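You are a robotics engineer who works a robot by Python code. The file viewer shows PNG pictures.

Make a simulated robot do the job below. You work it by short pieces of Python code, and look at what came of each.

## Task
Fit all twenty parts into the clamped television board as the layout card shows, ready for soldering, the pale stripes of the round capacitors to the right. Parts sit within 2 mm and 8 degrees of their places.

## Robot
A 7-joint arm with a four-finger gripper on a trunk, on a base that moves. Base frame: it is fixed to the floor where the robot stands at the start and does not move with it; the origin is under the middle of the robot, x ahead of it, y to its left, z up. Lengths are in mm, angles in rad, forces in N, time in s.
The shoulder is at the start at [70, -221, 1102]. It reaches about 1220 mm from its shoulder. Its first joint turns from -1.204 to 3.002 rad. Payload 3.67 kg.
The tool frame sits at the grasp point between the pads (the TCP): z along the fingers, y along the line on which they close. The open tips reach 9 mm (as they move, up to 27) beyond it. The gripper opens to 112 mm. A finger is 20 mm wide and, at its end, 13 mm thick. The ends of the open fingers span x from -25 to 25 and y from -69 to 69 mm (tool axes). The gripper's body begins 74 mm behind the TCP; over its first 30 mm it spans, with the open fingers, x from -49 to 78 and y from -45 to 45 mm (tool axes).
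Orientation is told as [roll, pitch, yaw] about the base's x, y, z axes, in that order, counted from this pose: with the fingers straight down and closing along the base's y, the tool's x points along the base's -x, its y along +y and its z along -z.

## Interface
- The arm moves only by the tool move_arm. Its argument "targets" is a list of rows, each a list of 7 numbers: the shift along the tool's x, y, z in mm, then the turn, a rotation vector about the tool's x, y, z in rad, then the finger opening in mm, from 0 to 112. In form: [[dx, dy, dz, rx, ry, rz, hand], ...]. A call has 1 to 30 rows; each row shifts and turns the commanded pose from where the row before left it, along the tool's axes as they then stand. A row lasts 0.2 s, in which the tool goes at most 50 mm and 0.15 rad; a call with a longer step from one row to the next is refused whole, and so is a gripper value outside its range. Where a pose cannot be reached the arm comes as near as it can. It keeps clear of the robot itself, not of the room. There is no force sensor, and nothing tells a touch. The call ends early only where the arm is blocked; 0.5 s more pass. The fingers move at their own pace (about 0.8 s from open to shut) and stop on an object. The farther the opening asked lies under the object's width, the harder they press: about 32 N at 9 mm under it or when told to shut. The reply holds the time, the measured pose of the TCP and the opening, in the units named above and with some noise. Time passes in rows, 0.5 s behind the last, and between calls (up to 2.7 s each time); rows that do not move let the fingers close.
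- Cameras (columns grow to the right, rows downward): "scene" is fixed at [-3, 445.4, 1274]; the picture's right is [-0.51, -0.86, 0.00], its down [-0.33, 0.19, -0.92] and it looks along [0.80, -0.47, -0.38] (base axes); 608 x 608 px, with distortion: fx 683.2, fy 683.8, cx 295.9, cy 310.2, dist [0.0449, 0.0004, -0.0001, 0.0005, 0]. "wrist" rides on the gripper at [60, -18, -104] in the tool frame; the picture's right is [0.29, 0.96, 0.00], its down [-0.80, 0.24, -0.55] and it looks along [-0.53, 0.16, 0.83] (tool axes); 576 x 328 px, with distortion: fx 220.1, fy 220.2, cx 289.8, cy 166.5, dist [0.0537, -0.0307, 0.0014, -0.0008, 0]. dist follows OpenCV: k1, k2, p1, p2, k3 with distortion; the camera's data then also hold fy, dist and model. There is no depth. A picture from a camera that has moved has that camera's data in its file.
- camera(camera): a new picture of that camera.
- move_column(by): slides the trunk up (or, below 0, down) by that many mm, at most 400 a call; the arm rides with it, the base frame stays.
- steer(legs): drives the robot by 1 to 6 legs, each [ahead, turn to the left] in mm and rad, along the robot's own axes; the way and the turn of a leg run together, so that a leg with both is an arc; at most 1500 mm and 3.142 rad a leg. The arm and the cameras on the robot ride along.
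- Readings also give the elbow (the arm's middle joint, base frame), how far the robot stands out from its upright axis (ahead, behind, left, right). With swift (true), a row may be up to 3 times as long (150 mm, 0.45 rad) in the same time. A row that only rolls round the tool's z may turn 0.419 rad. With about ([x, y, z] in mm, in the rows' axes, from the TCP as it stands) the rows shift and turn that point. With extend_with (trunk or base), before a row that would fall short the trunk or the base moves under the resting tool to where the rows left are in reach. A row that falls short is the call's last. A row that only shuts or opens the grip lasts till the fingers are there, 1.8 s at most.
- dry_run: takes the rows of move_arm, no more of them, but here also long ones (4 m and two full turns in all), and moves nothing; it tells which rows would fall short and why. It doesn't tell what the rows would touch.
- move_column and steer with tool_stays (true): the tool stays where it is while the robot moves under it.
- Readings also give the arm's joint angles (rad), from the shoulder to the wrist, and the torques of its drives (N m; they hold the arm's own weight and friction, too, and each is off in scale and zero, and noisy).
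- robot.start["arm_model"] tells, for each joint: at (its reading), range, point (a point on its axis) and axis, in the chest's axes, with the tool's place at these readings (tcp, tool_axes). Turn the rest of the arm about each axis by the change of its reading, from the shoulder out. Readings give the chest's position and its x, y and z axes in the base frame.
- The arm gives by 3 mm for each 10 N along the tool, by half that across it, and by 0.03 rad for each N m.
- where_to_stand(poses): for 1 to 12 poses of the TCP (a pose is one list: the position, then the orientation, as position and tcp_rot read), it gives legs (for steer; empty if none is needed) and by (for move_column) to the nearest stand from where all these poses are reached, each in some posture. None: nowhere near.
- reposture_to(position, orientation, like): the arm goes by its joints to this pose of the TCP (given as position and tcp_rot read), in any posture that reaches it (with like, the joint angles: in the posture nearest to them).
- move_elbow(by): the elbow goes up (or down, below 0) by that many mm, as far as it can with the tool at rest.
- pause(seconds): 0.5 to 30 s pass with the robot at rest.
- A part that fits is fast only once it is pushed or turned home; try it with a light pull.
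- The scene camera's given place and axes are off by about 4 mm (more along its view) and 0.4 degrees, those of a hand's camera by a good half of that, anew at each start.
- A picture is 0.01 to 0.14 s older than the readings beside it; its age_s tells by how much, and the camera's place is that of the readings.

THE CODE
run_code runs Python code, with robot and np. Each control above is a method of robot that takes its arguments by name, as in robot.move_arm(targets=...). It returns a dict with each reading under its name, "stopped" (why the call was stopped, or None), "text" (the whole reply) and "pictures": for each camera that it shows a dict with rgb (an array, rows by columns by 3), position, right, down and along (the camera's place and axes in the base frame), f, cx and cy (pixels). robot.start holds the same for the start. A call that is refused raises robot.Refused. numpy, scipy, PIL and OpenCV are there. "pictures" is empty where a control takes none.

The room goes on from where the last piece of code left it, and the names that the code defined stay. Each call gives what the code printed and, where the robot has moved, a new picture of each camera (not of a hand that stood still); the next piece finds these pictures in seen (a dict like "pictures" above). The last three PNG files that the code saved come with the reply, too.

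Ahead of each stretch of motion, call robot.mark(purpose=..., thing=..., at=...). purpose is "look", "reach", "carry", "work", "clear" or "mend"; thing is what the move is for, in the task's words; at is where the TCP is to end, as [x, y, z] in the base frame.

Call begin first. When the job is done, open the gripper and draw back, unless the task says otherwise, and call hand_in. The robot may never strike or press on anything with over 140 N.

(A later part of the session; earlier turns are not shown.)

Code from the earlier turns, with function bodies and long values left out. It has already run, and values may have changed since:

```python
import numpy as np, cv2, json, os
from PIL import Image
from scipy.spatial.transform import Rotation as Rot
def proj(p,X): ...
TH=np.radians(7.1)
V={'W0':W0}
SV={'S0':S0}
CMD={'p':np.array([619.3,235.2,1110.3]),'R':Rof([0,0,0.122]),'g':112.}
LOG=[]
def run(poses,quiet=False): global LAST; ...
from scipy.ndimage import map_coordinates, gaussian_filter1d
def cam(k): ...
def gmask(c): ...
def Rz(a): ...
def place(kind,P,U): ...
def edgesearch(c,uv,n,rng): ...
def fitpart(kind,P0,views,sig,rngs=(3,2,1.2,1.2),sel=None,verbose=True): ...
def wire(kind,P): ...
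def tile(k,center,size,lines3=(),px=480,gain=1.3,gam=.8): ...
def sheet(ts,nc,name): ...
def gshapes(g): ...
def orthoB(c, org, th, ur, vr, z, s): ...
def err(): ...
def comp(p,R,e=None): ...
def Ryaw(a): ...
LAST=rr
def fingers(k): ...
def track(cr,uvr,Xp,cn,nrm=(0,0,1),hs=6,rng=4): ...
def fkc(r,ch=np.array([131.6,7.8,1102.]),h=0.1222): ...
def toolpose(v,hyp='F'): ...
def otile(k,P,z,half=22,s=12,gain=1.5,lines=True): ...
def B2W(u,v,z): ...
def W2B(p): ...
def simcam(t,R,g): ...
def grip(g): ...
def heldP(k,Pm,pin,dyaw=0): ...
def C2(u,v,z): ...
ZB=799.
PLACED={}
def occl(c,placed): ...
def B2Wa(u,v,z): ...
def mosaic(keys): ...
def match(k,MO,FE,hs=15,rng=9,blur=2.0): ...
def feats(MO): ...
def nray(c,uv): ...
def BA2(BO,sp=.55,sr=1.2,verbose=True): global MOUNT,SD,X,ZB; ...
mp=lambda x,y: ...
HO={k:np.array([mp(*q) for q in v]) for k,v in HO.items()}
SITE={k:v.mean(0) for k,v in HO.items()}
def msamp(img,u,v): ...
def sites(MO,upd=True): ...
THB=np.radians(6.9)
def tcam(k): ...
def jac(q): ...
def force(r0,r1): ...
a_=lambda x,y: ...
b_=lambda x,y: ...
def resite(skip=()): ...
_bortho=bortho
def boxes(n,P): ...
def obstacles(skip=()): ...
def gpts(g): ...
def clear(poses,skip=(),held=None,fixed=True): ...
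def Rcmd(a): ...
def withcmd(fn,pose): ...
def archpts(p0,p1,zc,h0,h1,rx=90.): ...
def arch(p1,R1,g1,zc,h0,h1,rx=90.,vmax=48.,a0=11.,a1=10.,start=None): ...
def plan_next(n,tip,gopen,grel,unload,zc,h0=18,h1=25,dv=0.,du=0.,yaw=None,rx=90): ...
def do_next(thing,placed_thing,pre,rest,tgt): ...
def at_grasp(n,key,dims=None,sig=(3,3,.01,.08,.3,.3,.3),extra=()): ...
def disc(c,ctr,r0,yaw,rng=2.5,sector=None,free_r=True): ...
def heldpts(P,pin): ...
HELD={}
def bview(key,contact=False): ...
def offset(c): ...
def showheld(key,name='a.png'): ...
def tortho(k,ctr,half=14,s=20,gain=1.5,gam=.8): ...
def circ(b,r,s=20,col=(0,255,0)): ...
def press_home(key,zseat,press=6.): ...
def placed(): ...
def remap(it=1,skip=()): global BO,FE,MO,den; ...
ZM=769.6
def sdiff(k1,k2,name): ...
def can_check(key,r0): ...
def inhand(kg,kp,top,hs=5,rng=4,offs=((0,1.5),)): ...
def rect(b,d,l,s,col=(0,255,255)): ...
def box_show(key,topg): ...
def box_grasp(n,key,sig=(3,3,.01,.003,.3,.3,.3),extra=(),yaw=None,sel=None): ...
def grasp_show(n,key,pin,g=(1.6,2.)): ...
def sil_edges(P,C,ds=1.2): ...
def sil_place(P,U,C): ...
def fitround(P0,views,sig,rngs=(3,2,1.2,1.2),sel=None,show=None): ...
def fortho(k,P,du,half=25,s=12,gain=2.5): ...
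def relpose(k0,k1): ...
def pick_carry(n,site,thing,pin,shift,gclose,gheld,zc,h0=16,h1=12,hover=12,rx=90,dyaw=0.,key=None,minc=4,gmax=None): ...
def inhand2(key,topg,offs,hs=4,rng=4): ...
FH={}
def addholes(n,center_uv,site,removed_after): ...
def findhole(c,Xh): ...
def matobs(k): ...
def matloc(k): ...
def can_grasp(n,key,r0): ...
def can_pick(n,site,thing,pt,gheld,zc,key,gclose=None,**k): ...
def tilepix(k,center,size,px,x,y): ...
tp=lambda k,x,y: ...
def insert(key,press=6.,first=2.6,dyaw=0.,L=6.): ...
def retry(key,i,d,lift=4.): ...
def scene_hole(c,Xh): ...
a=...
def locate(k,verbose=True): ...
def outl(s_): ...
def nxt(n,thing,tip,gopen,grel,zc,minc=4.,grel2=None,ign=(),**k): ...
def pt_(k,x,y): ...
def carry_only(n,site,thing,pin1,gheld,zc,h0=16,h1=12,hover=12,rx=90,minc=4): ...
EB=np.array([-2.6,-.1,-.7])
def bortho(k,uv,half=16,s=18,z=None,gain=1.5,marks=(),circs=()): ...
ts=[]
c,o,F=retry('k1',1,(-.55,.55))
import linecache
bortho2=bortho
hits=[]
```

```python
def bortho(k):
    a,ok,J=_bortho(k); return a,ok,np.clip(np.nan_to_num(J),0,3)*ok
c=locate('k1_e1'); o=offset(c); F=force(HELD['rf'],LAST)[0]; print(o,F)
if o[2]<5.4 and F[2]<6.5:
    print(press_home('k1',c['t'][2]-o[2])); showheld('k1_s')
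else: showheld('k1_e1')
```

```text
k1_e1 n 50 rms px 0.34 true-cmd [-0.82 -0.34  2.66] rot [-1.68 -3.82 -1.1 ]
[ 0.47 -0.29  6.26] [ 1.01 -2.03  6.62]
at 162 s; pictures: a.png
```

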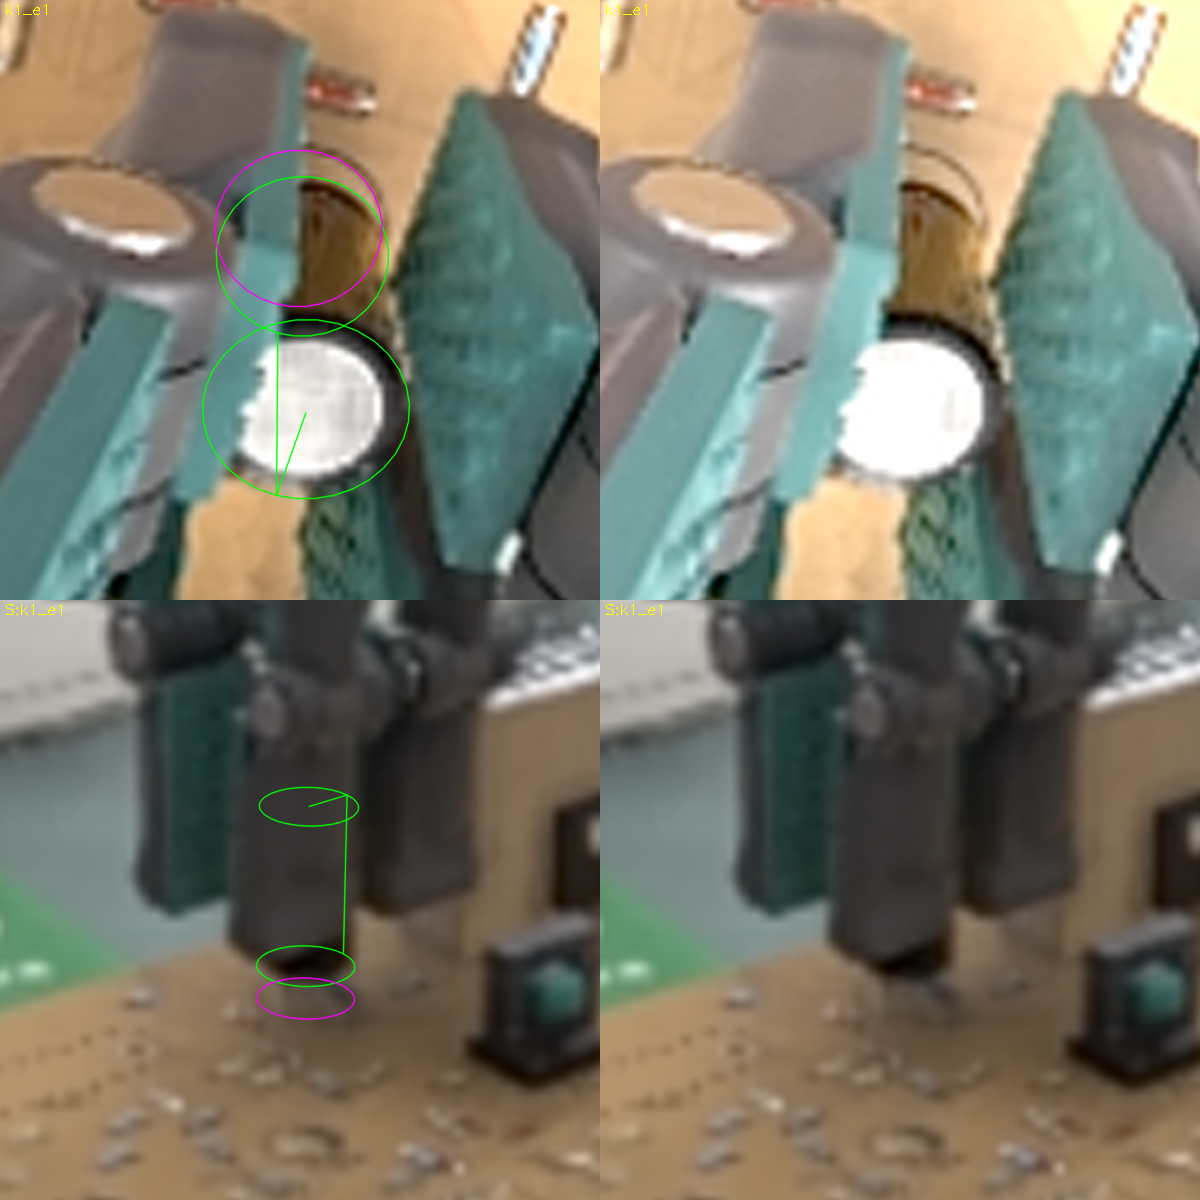

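```python
for k in ['k3_p','k3_e','k3_s','k2_p','k2_e0','k2_s','g3_p','g3_e0','g3_s','br_p','br_e','br_s','ye_p','ye_e','ye_e2','ye_e3','ye_e4','ye_s','wi_p','wi_e0','wi_e1','wi_s','k1_p','k1_e0','k1_e1']:
    c=cam(k); print(k,'true-cmd',c['t']-V[k]['cmd']['p'],'tcp uvz',W2B(c['t']),'read-cmd',V[k]['tcp']-V[k]['cmd']['p'])
print(SITE['C23'],SITE['C21'],SITE['C22'])
for k in ['k3_g','k2_g','k1_g','k2_c','k1_c']: print(k,cam(k)['t'][2]-ZM)
```

```text
k3_p true-cmd [-1.51  0.97 -0.92] tcp uvz [  24.05 -138.28  854.58] read-cmd [-1.37  1.01  0.2 ]
k3_e true-cmd [-0.99  1.23  0.11] tcp uvz [  24.58 -137.21  844.69] read-cmd [-1.14  0.95  0.33]
k3_s true-cmd [-1.3   1.11  5.4 ] tcp uvz [  24.26 -137.3   839.04] read-cmd [-0.44  0.55  6.35]
k2_p true-cmd [-2.97  0.5  -0.71] tcp uvz [-21.57 -37.54 849.09] read-cmd [-3.   -0.79  0.01]
k2_e0 true-cmd [-2.13  0.24  0.51] tcp uvz [-19.12 -37.12 840.59] read-cmd [-1.85 -0.37  1.11]
k2_s true-cmd [-2.45  0.27  5.43] tcp uvz [-19.44 -37.04 836.32] read-cmd [-1.95 -0.37  6.11]
g3_p true-cmd [-2.89 -1.23 -0.81] tcp uvz [ -9.15   3.49 842.41] read-cmd [-2.87 -1.56 -1.12]
g3_e0 true-cmd [-2.06 -0.49  0.49] tcp uvz [ -9.51   4.43 834.51] read-cmd [-1.47 -1.01  0.68]
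g3_s true-cmd [-2.01 -0.26  5.73] tcp uvz [ -9.44   4.65 830.14] read-cmd [-1.17 -1.41  5.79]
br_p true-cmd [-1.93  0.61 -0.26] tcp uvz [ -28.95 -137.75  862.62] read-cmd [-2.33 -0.52 -0.68]
br_e true-cmd [-1.68  0.7   1.32] tcp uvz [ -27.71 -137.01  852.6 ] read-cmd [-1.51  0.39  2.22]
br_s true-cmd [-1.71  0.93  6.43] tcp uvz [ -27.71 -136.78  847.45] read-cmd [-1.41  1.19  6.38]
ye_p true-cmd [-1.52  2.14 -1.59] tcp uvz [-73.63 -75.71 845.3 ] read-cmd [-0.72  0.97 -1.49]
ye_e true-cmd [-1.39  0.8   0.8 ] tcp uvz [-73.72 -78.45 838.36] read-cmd [-0.24 -0.04  0.84]
ye_e2 true-cmd [-1.46  0.18  0.94] tcp uvz [-73.86 -77.61 838.5 ] read-cmd [-1.16  0.22 -0.26]
ye_e3 true-cmd [-1.6   0.66  0.14] tcp uvz [-73.85 -76.26 837.7 ] read-cmd [-1.05 -0.34  0.64]
ye_e4 true-cmd [-1.71  1.11  1.44] tcp uvz [-73.9 -76.1 835.4] read-cmd [-1.39  0.76  2.14]
ye_s true-cmd [-1.51  1.16  6.31] tcp uvz [-73.69 -76.08 832.3 ] read-cmd [-0.39 -0.34  6.71]
wi_p true-cmd [-2.18  0.23 -0.9 ] tcp uvz [ 82.98 -43.78 866.05] read-cmd [-3.13  0.22 -0.05]
wi_e0 true-cmd [-2.42 -0.38  2.06] tcp uvz [ 81.89 -44.26 859.75] read-cmd [-2.46 -1.98  2.5 ]
wi_e1 true-cmd [-2.69  0.03  1.03] tcp uvz [ 82.14 -42.87 858.73] read-cmd [-2.49 -1.08  1.9 ]
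wi_s true-cmd [-2.11  0.04  5.57] tcp uvz [ 82.7  -42.93 853.68] read-cmd [-2.89 -1.38  5.1 ]
k1_p true-cmd [-1.78  0.19 -0.91] tcp uvz [ 78.56  20.52 851.23] read-cmd [-1.1  -0.39 -0.63]
k1_e0 true-cmd [-1.3  0.   2.8] tcp uvz [ 78.87  20.9  845.83] read-cmd [-0.78 -2.18  2.77]
k1_e1 true-cmd [-0.82 -0.34  2.66] tcp uvz [ 78.76  21.05 845.69] read-cmd [-0.37 -2.56  2.77]
[  24.15 -138.4 ] [-19.53 -38.  ] [78.83 19.79]
k3_g 41.52851060093474
k2_g 40.030456482211775
k1_g 41.481543980437436
k2_c 39.4523395044713
k1_c 41.931092097746046
at 162 s; pictures: none, as the robot has not moved
```

```python
ts=[]
for k,zb in [('k1_p',41.94),('k3_p',41.5),('k2_p',39.45),('k1_e1',41.94),('k3_e',41.5),('k2_e0',39.45)]:
    b=tortho(k,np.array([-1,.4,zb]),half=12,s=22,gain=1.7); b=circ(b,8.7,22); ts.append(b)
sheet(ts,3,'a.png')
ts=[]
for k,st,z in [('k1_e0','C22',6.3),('k1_e1','C22',6.2),('k3_e','C23',5.6),('k2_e0','C21',4.2),('k3_s','C23',0),('k2_s','C21',0)]:
    ts.append(bortho2(k,SITE[st],half=12,s=22,z=ZB+z,gain=1.7,circs=[(SITE[st],8.7)],marks=HO[st]))
sheet(ts,3,'b.png')
```

```text
at 162 s; pictures: a.png, b.png
```

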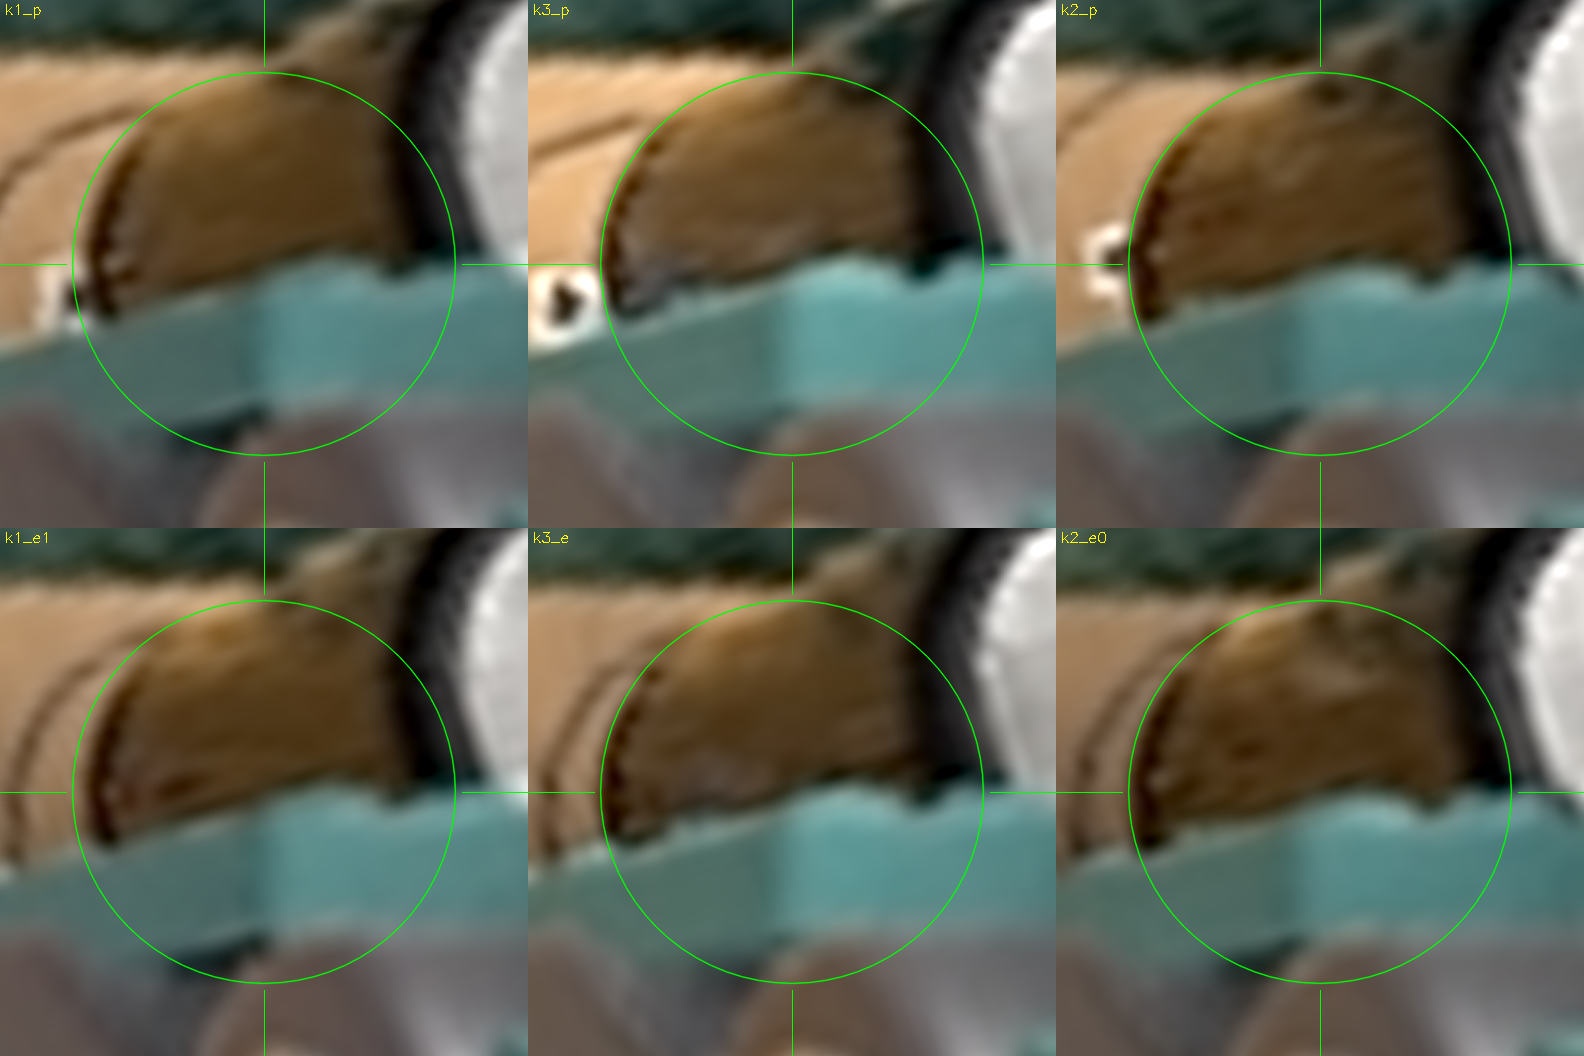

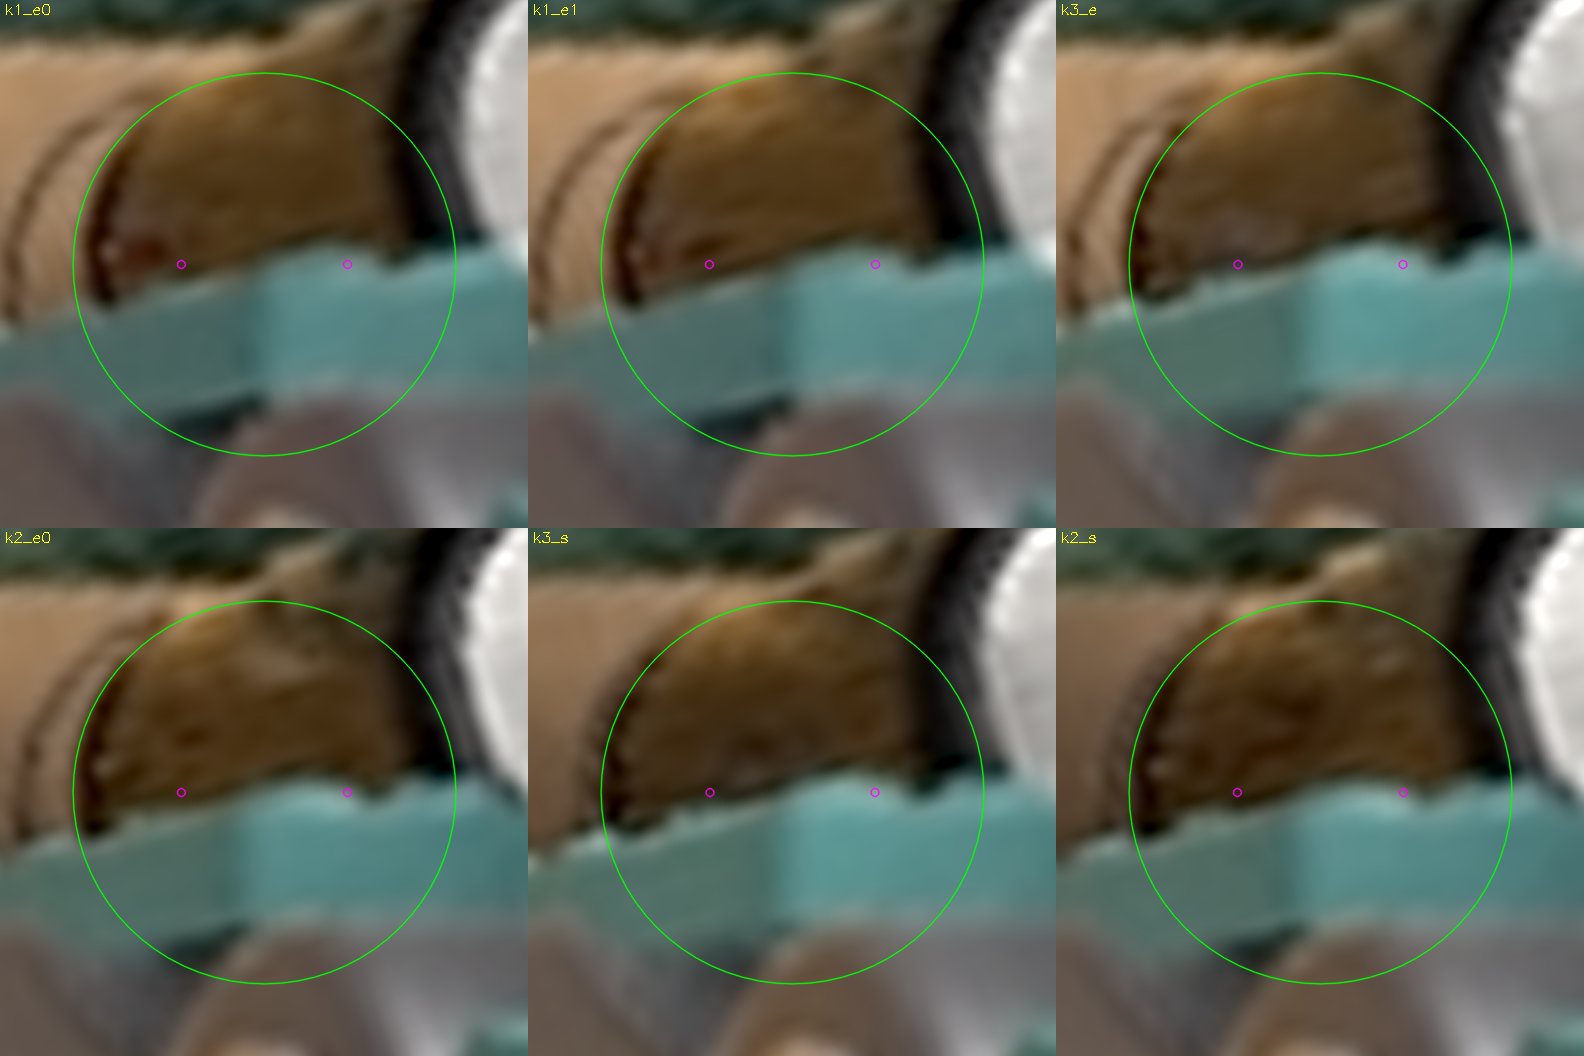

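```python
def retry(key,i,d,lift=6.5):
    robot.mark(purpose='mend',thing=HELD['thing'],at=(CMD['p']+EB).tolist()); p0=CMD['p'].copy(); p1=p0+Rz(TH)@[d[0],d[1],0]; R_=CMD['R']; g=CMD['g']
    run([((p0+p1)/2+[0,0,lift],R_,g),(p1+[0,0,lift*.9],R_,g),(p1+[0,0,lift*.4],R_,g),(p1,R_,g)],quiet=True)
    c=bview(key+'_e%d'%i,True); o=offset(c); F=force(HELD['rf'],LAST)[0]; print('entered: offset',o,'force',F); return c,o,F
HELD['pin'][:2]=[-1.7,.35]
c,o,F=retry('k1',2,(.2,.35))
if o[2]<5.4 and F[2]<6.5:
    print(press_home('k1',c['t'][2]-o[2])); showheld('k1_s')
else: showheld('k1_e2')
```

```text
k1_e2 n 51 rms px 0.41 true-cmd [-1.13 -0.22  1.71] rot [ 0.1  -4.19 -1.74]
entered: offset [0.35 0.05 5.31] force [ 1.69 -2.84  3.82]
k1_s n 51 rms px 0.38 true-cmd [-1.25  0.22 10.94] rot [-2.82 -7.22 -1.94]
pressed: offset [0.39 0.36 4.94] force [-0.9  -5.16 24.5 ] grip 14.5
False
at 164 s; pictures: scene, wrist, a.png
```

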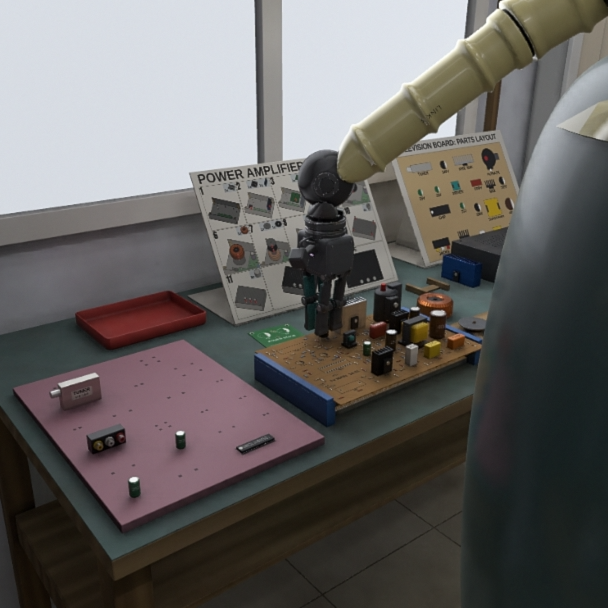

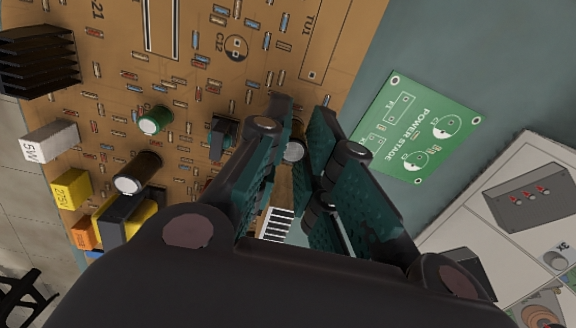

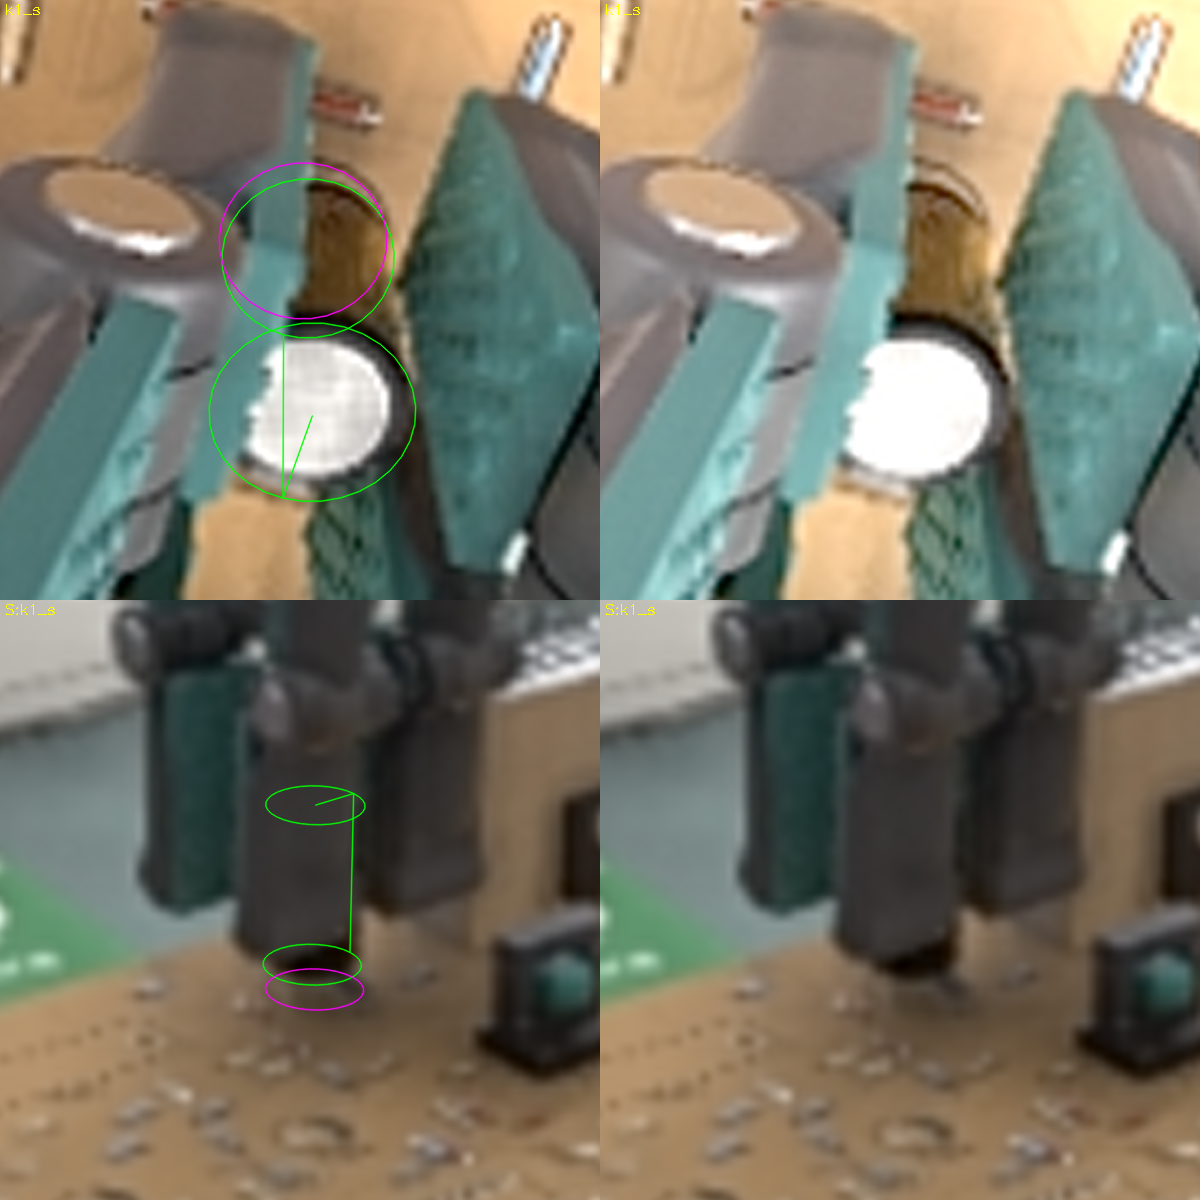

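```python
ts=[]
for k in ['k1_e1','k1_e2','k1_s']:
    ct,r_,sa,e_=disc(tcam(k),[-1,.3,10.24],6.8,-np.pi/2,sector=lambda a:(a>95)&(a<265)); print(k,ct,r_,sa)
    ts.append(tortho(k,ct,half=12,s=22,gain=1.3))
for k,z in [('k1_e1',6.2),('k1_e2',5.3),('k1_s',4.9)]:
    ts.append(bortho2(k,SITE['C22'],half=12,s=22,z=ZB+z,gain=1.7,circs=[(SITE['C22'],8.7)],marks=HO['C22']))
sheet(ts,3,'a.png')
Xc=B2W(*SITE['C22'],ZB+6)
sheet([tile('S:'+k,Xc,50,px=520,gain=2.2) for k in ['k1_p','k1_e0','k1_e2','k1_s']]+[tile('S:k1_s',Xc+[0,0,30],200,px=520,gain=1.6),tile('S:s1_p',Xc,50,px=520,gain=2.2)],3,'b.png')
print(PLACED['wide'],W2B(PLACED['wide'][:3]))
```

```text
k1_e1 [-1.21  0.38 10.24] 6.75584544607307 15.5233348306078
k1_e2 [-1.22  0.37 10.24] 6.740996033998235 16.56379353288893
k1_s [-1.25  0.35 10.24] 6.7505710242156605 15.091030647234682
[ 877.33 -188.92  797.49    0.12   18.     58.     50.  ] [ 82.72 -42.47 797.49]
at 164 s; pictures: a.png, b.png
```

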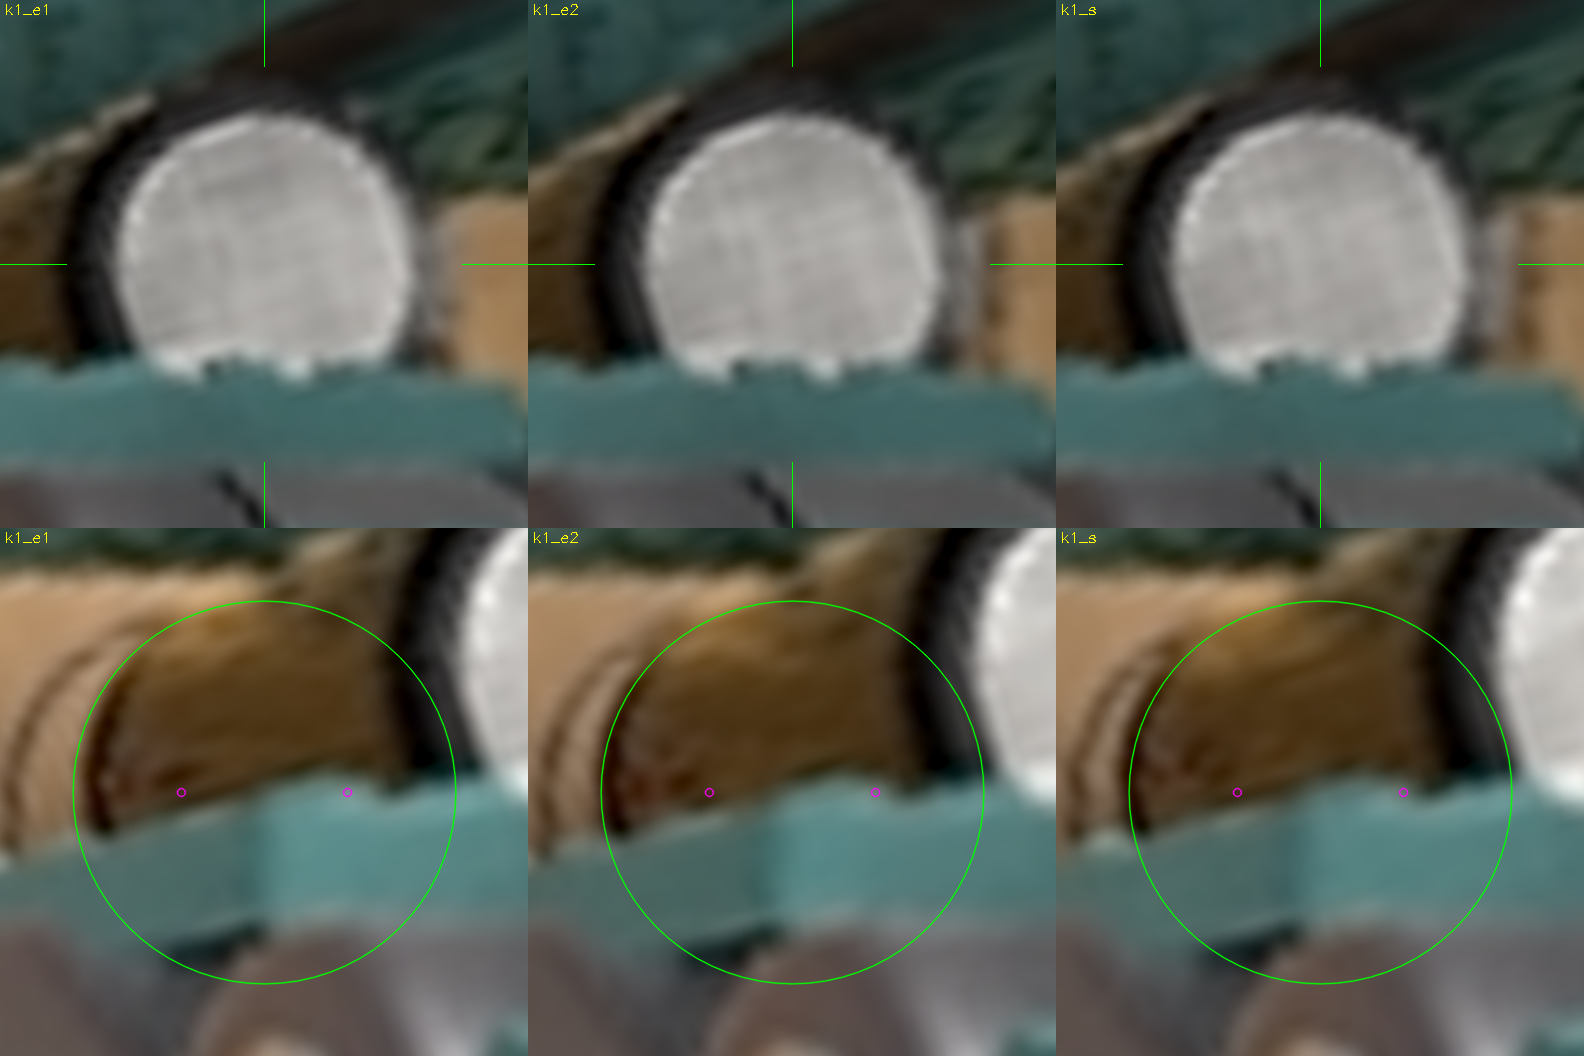

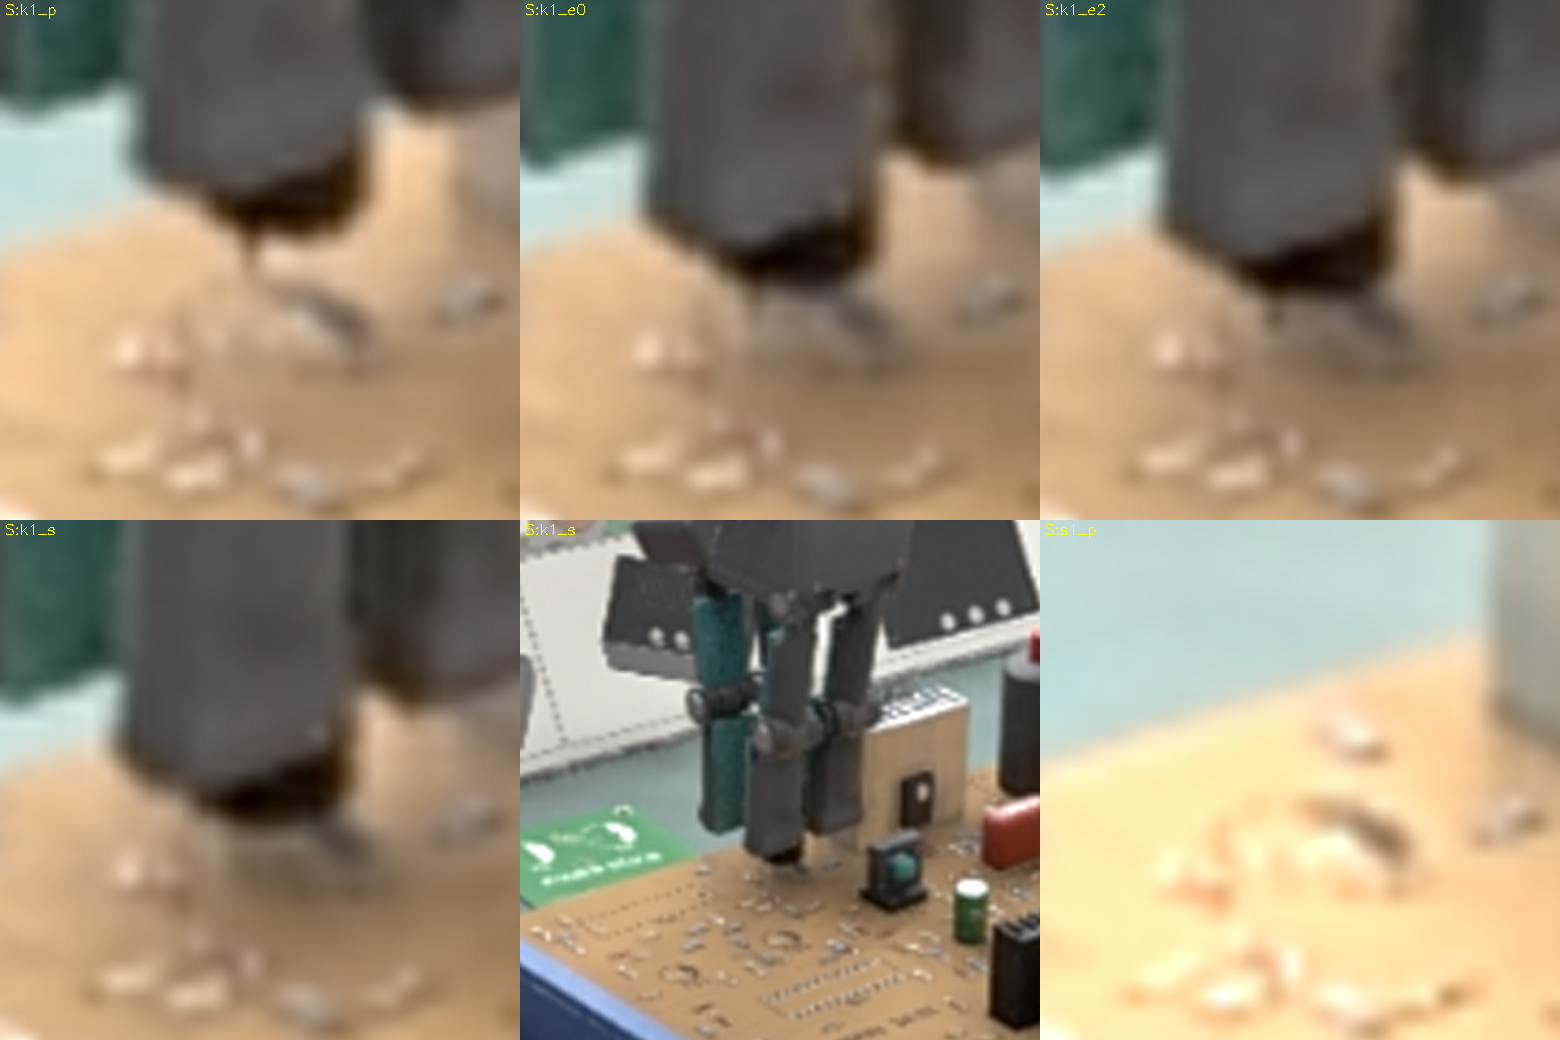

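```python
def rotof(k): return Rot.from_matrix(cam(k)['Rt']@V[k]['cmd']['R'].T).as_rotvec()*1e3
def logof(k):
    for L in LOG[::-1]:
        if np.allclose(L['r']['position'],V[k]['tcp']): return L['r']
for ks in [('k3_p','k3_e','k3_s'),('k2_p','k2_e0','k2_s'),('g3_p','g3_e0','g3_s'),('br_p','br_e','br_s'),('wi_p','wi_e0','wi_e1','wi_s'),('s1_p','s1_e0','s1_s'),('dr_p','dr_e0','dr_s'),('k1_p','k1_e0','k1_e1','k1_e2','k1_s')]:
    r0=logof(ks[0])
    for k in ks:
        r1=logof(k); F,res=force(r0,r1); print(k,'e',cam(k)['t']-V[k]['cmd']['p'],'rot',rotof(k).round(1),'F',F.round(1),'res',res.round(2),'z',round(cam(k)['t'][2],2))
    print()
```

```text
k3_p e [-1.51  0.97 -0.92] rot [0.9 6.1 0.6] F [0. 0. 0.] res [-0. -0. -0. -0. -0. -0. -0.] z 854.58
k3_e e [-0.99  1.23  0.11] rot [1.5 6.4 1.3] F [-1.2 -0.   1.5] res [ 0.03 -0.2  -0.09  0.06 -0.2  -0.01  0.04] z 844.69
k3_s e [-1.3   1.11  5.4 ] rot [-0.6  2.1  0.7] F [-0.7 -2.8 15.6] res [ 0.14 -0.78 -0.43  0.07 -0.16 -0.08  0.07] z 839.04

k2_p e [-2.97  0.5  -0.71] rot [-2.   4.6  2.6] F [0. 0. 0.] res [-0. -0. -0. -0. -0. -0. -0.] z 849.09
k2_e0 e [-2.13  0.24  0.51] rot [-1.9  4.8  1.9] F [ 0.2 -0.1  3.7] res [ 0.06 -0.71 -0.21 -0.06  0.06  0.2  -0.01] z 840.59
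k2_s e [-2.45  0.27  5.43] rot [-2.9 -2.   1. ] F [ 0.9 -3.4 17.5] res [ 0.15 -0.43 -0.27  0.08 -0.15 -0.18  0.05] z 836.32

g3_p e [-2.89 -1.23 -0.81] rot [-0.1  0.2 -2.2] F [0. 0. 0.] res [-0. -0. -0. -0. -0. -0. -0.] z 842.41
g3_e0 e [-2.06 -0.49  0.49] rot [-0.3 -2.5 -1.2] F [ 1.4 -0.8  4. ] res [ 0.06 -0.01 -0.07  0.07 -0.13 -0.16  0.04] z 834.51
g3_s e [-2.01 -0.26  5.73] rot [ 1.2 -1.1 -1. ] F [-0.5 -1.5 14.7] res [-0.02  0.03  0.04  0.01 -0.07  0.04 -0.  ] z 830.14

br_p e [-1.93  0.61 -0.26] rot [-1.5  3.6 -0.8] F [0. 0. 0.] res [-0. -0. -0. -0. -0. -0. -0.] z 862.62
br_e e [-1.68  0.7   1.32] rot [-2.3 -1.4 -0.4] F [2.4 0.3 4.2] res [-0.13 -0.87 -0.15 -0.09  0.12  0.23 -0.04] z 852.6
br_s e [-1.71  0.93  6.43] rot [-3.3 -0.9 -0.5] F [-2.5 -3.2 20.1] res [ 0.04 -0.42 -0.22 -0.02  0.14 -0.11 -0.02] z 847.45

wi_p e [-2.18  0.23 -0.9 ] rot [ 3.5  3.5 -1.1] F [0. 0. 0.] res [-0. -0. -0. -0. -0. -0. -0.] z 866.05
wi_e0 e [-2.42 -0.38  2.06] rot [ 2.2 -0.3  1.8] F [-0.1 -2.6  9.2] res [ 0.2  -0.23 -0.31  0.12 -0.08 -0.31  0.04] z 859.75
wi_e1 e [-2.69  0.03  1.03] rot [-1.3  3.2  2.7] F [ 0.5 -2.1  4.1] res [-0.01 -0.04  0.01  0.   -0.07  0.06 -0.01] z 858.73
wi_s e [-2.11  0.04  5.57] rot [1.8 4.2 2.7] F [-0.9 -3.  13.8] res [ 0.09 -0.4  -0.24 -0.08  0.14  0.12 -0.04] z 853.68

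s1_p e [-1.53  0.16 -0.59] rot [-0.8  1.6 -2.6] F [0. 0. 0.] res [-0. -0. -0. -0. -0. -0. -0.] z 864.81
s1_e0 e [-1.94 -0.31  1.57] rot [-1.  -1.1 -2. ] F [ 3.8  0.7 -0.9] res [-0.08 -0.71  0.08 -0.13  0.05  0.61 -0.03] z 857.77
s1_s e [-1.82  0.08  5.75] rot [-0.5  0.6 -0.4] F [ 3.1 -2.6 15.7] res [ 0.03 -0.8  -0.07 -0.08  0.04  0.38 -0.04] z 852.35

dr_p e [-3.81 -0.09 -0.57] rot [-0.4  1.7  0.6] F [0. 0. 0.] res [-0. -0. -0. -0. -0. -0. -0.] z 844.37
dr_e0 e [-2.48  0.21  1.96] rot [-0.1 -1.3 -3. ] F [ 1.6 -1.4  6.2] res [-0.06  0.19  0.1  -0.03  0.11  0.01  0.14] z 837.26
dr_s e [-2.37  0.16  6.37] rot [ 1.2 -0.3 -2. ] F [-2.5 -2.5 19. ] res [ 0.27 -0.5  -0.44  0.12 -0.09 -0.36  0.21] z 832.47

k1_p e [-1.78  0.19 -0.91] rot [0.9 0.6 0.1] F [0. 0. 0.] res [-0. -0. -0. -0. -0. -0. -0.] z 851.23
k1_e0 e [-1.3  0.   2.8] rot [ 2.4 -0.2  0.1] F [-1.2 -0.3  6.4] res [ 0.08 -0.13 -0.11  0.04 -0.08 -0.07  0.08] z 845.83
k1_e1 e [-0.82 -0.34  2.66] rot [ 0.3 -1.8  0.4] F [ 1.  -2.   6.6] res [ 0.11 -0.14 -0.16  0.08 -0.11 -0.16 -0.03] z 845.69
k1_e2 e [-1.13 -0.22  1.71] rot [ 2.1 -2.2 -0.2] F [ 1.7 -2.8  3.8] res [ 0.13 -0.23 -0.2   0.08 -0.15 -0.11 -0.06] z 844.74
k1_s e [-1.25  0.22 10.94] rot [-0.8 -5.2 -0.4] F [-0.9 -5.2 24.5] res [ 0.14 -0.32 -0.24  0.04 -0.07 -0.05 -0.04] z 844.37
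at 164 s; pictures: none, as the robot has not moved
```

```python
print({k:(W2B(np.array(v[0])).round(1),v[1]) for k,v in FH.items()})
P=HELD['P']; print(W2B(P[:3]))
def leads(k,pin,pitch=7.5):
    c=cam(k); return [np.array([c['t']+c['Rt']@(np.array(pin)+[s*pitch/2,0,z]) for z in (7,10)]) for s in (1,-1)]
ts=[]
for k,pin in [('k1_p',[-1.7,.35,41.94]),('k3_p',[-.95,.37,41.5]),('k2_p',[-1.2,.4,39.4])]:
    c=cam(k); ts.append(tile('S:'+k,c['t']+c['Rt']@(np.array(pin)+[0,0,4]),30,leads(k,pin),px=480,gain=2))
cs=cam('S:k1_s'); avg=dict(cs); avg['rgb']=np.mean([SV[k]['rgb'] for k in ['k1_p','k1_e0','k1_e1','k1_e2','k1_s']],0)
pos=[P[:3]]
for k in ['k3_g','k2_g']:
    c=cam(k); q=c['t'].copy(); q[2]=ZM; pos.append(q-[0,1,0])
for q in pos: ts.append(tile(avg,q,30,[np.array([q+Rz(THB)@[d,s*3.75,0] for d in (-8,-5)]) for s in (1,-1)],px=480,gain=1.5,gam=1.5))
sheet(ts,3,'a.png')
```

```text
{'trafo0': (array([180.6, 243.5, 769.6]), 'W0'), 'trafo1': (array([180.6, 213.5, 769.6]), 'W0'), 'trafo2': (array([152.6, 243.5, 769.6]), 'W0'), 'trafo3': (array([152.6, 213.5, 769.6]), 'W0'), 'fuse0': (array([-76.7, 374.9, 769.6]), 'or_l'), 'fuse1': (array([-76.7, 353.1, 769.6]), 'or_l'), 'blk30': (array([103.2, 212.2, 769.6]), 'k3_p'), 'blk31': (array([103.2, 204.7, 769.6]), 'k3_p'), 'brown0': (array([165.4, 318.8, 769.6]), 'br_p'), 'brown1': (array([165.4, 308.8, 769.6]), 'br_p'), 'yellow0': (array([-21.8, 285.2, 769.6]), 'ye_p'), 'yellow1': (array([-21.8, 263.2, 769.6]), 'ye_p'), 'red0': (array([-22. , 437.3, 769.6]), 're_p'), 'red1': (array([-22. , 410.2, 769.6]), 're_p'), 'sink20': (array([102.7, 295.8, 769.6]), 's2_p'), 'sink21': (array([102.7, 271.8, 769.6]), 's2_p'), 'blk20': (array([ 38.8, 277.2, 769.6]), 'k2_p'), 'blk21': (array([ 38.8, 269.6, 769.6]), 'k2_p'), 'fly0': (array([238.9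, 274.4, 769.6]), 'fl_p'), 'fly1': (array([238.9, 252.2, 769.6]), 'fl_p'), 'fly2': (array([220.9, 274.4, 769.6]), 'fl_p'), 'fly3': (array([220.9, 252.2, 769.6]), 'fl_p'), 'white0': (array([ 38.3, 213. , 769.6]), 'wh_p'), 'white1': (array([ 38.3, 205. , 769.6]), 'wh_p'), 'driver0': (array([ 44.4, 345.6, 769.6]), 'dr_p'), 'driver1': (array([ 44.4, 331.6, 769.6]), 'dr_p'), 'driver2': (array([ 32.2, 345.6, 769.6]), 'dr_p'), 'driver3': (array([ 32.2, 331.6, 769.6]), 'dr_p'), 'wide0': (array([231.2, 417.6, 769.6]), 'wi_p'), 'wide1': (array([231.2, 367.6, 769.6]), 'wi_p'), 'sink10': (array([103.5, 380.4, 769.6]), 's1_p'), 'sink11': (array([103.5, 356.4, 769.6]), 's1_p'), 'green30': (array([-22. , 211.8, 769.6]), 'g3_p'), 'green31': (array([-22. , 205.8, 769.6]), 'g3_p')}
[103.59 433.1  769.6 ]
at 164 s; pictures: a.png
```

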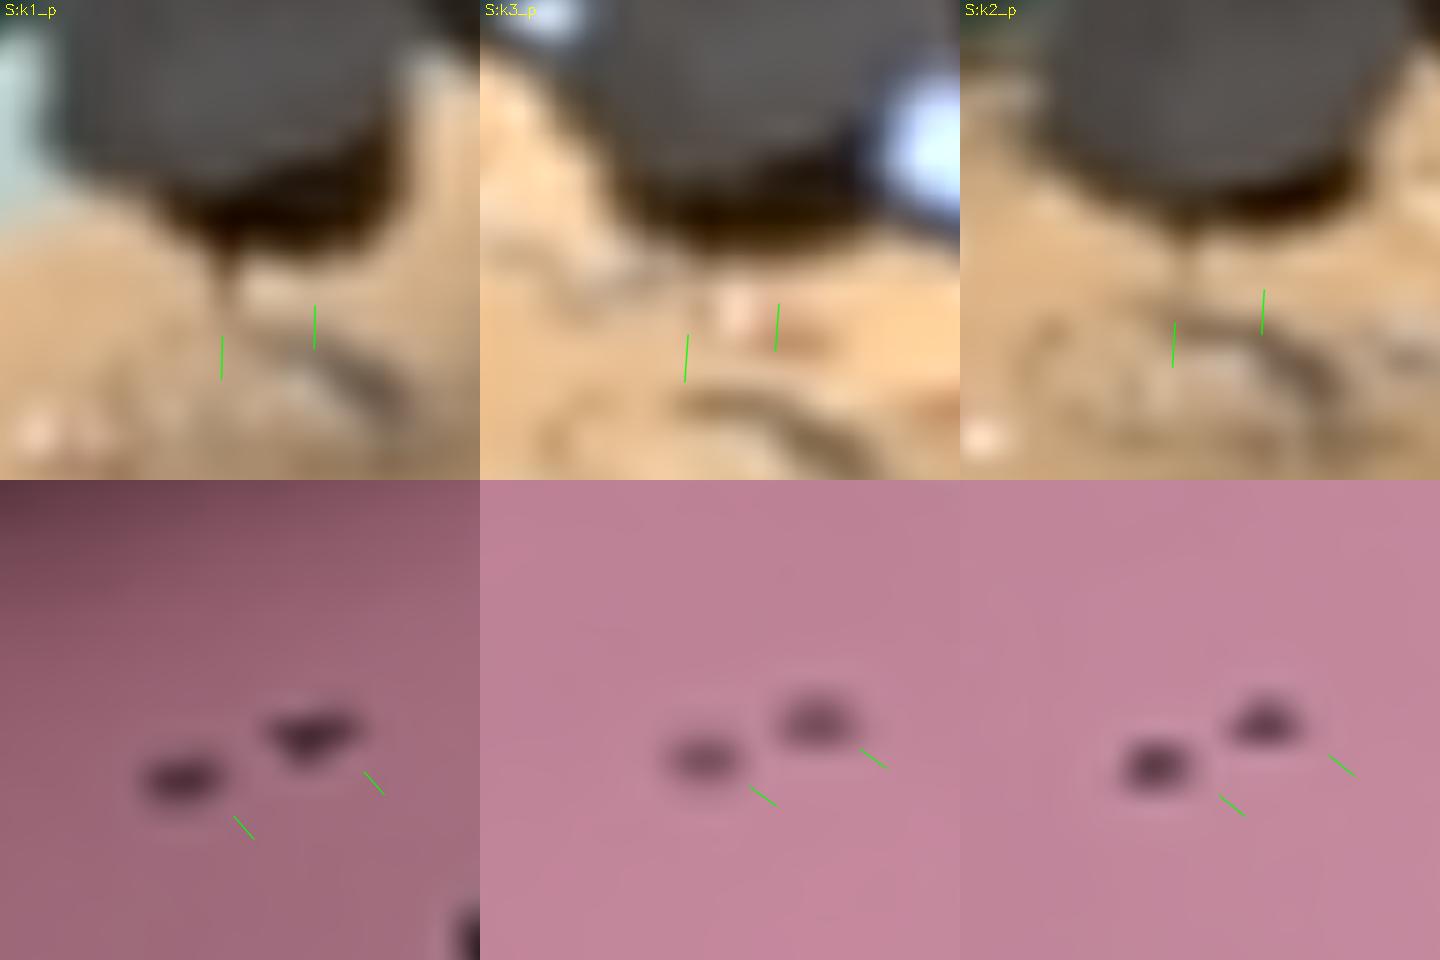

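```python
import matplotlib
matplotlib.use('Agg')
import matplotlib.pyplot as plt
fig,ax=plt.subplots(2,2,figsize=(14,10)); ax=ax.ravel()
a=np.radians(np.arange(-45,45.1,.5))
for j,(ks,zt) in enumerate([(['k1_g','k1_c','k1_p','k1_e0','k1_e1','k1_e2','k1_s'],10.24),(['k3_g','k3_p','k3_e','k3_s'],9.8),(['k2_g','k2_c','k2_p','k2_e0','k2_s'],7.7)]):
    for k in ks:
        c=tcam(k); ct,r_,sa,e_=disc(c,[-1,.3,zt],6.7,-np.pi/2,sector=(None if k[-1]=='g' else lambda a:(a>95)&(a<265)),free_r=False)
        pr=0
        for r in (7.6,7.9,8.2):
            u=proj(c,ct+np.c_[-np.cos(a),np.sin(a),0*a]*r); pr=pr+map_coordinates(c['rgb'][...,2],[u[:,1],u[:,0]],order=3)/3
        ax[j].plot(np.degrees(a),pr,label=k+' %.2f %.2f'%tuple(ct[:2]))
    ax[j].legend(); ax[j].grid()
fig.savefig('a.png',dpi=90)
```

```text
Traceback (most recent call last):
  File "code106", line 1, in <module>
    import matplotlib
ModuleNotFoundError: No module named 'matplotlib'
at 164 s; pictures: none, as the robot has not moved
```

```python
a=np.radians(np.arange(-45,45.1,.5)); cols=[(255,0,0),(0,160,0),(0,0,255),(200,120,0),(160,0,160),(0,160,160),(0,0,0)]; ims=[]
for j,(ks,zt) in enumerate([(['k1_g','k1_c','k1_p','k1_e0','k1_e1','k1_e2','k1_s'],10.24),(['k3_g','k3_p','k3_e','k3_s'],9.8),(['k2_g','k2_c','k2_p','k2_e0','k2_s'],7.7)]):
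    im=np.full((450,900,3),255,np.uint8)
    for d in range(-40,41,10): cv2.line(im,(450+d*10,0),(450+d*10,450),(200,200,200) if d else (90,90,90),1)
    for i,k in enumerate(ks):
        c=tcam(k); ct,r_,sa,e_=disc(c,[-1,.3,zt],6.7,-np.pi/2,sector=(None if k[-1]=='g' else lambda a:(a>95)&(a<265)),free_r=False)
        pr=0
        for r in (7.6,7.9,8.2):
            u=proj(c,ct+np.c_[-np.cos(a),np.sin(a),0*a]*r); pr=pr+map_coordinates(c['rgb'][...,2],[u[:,1],u[:,0]],order=3)/3
        cv2.polylines(im,[np.c_[450+np.degrees(a)*10,445-pr*2.6].astype(np.int32)],False,cols[i],1,cv2.LINE_AA); cv2.putText(im,k+' %.2f %.2f'%tuple(ct[:2]),(5,18+18*i),0,.5,cols[i],1)
    ims.append(im)
Image.fromarray(np.vstack(ims)).save('a.png')
```

```text
at 164 s; pictures: a.png
```

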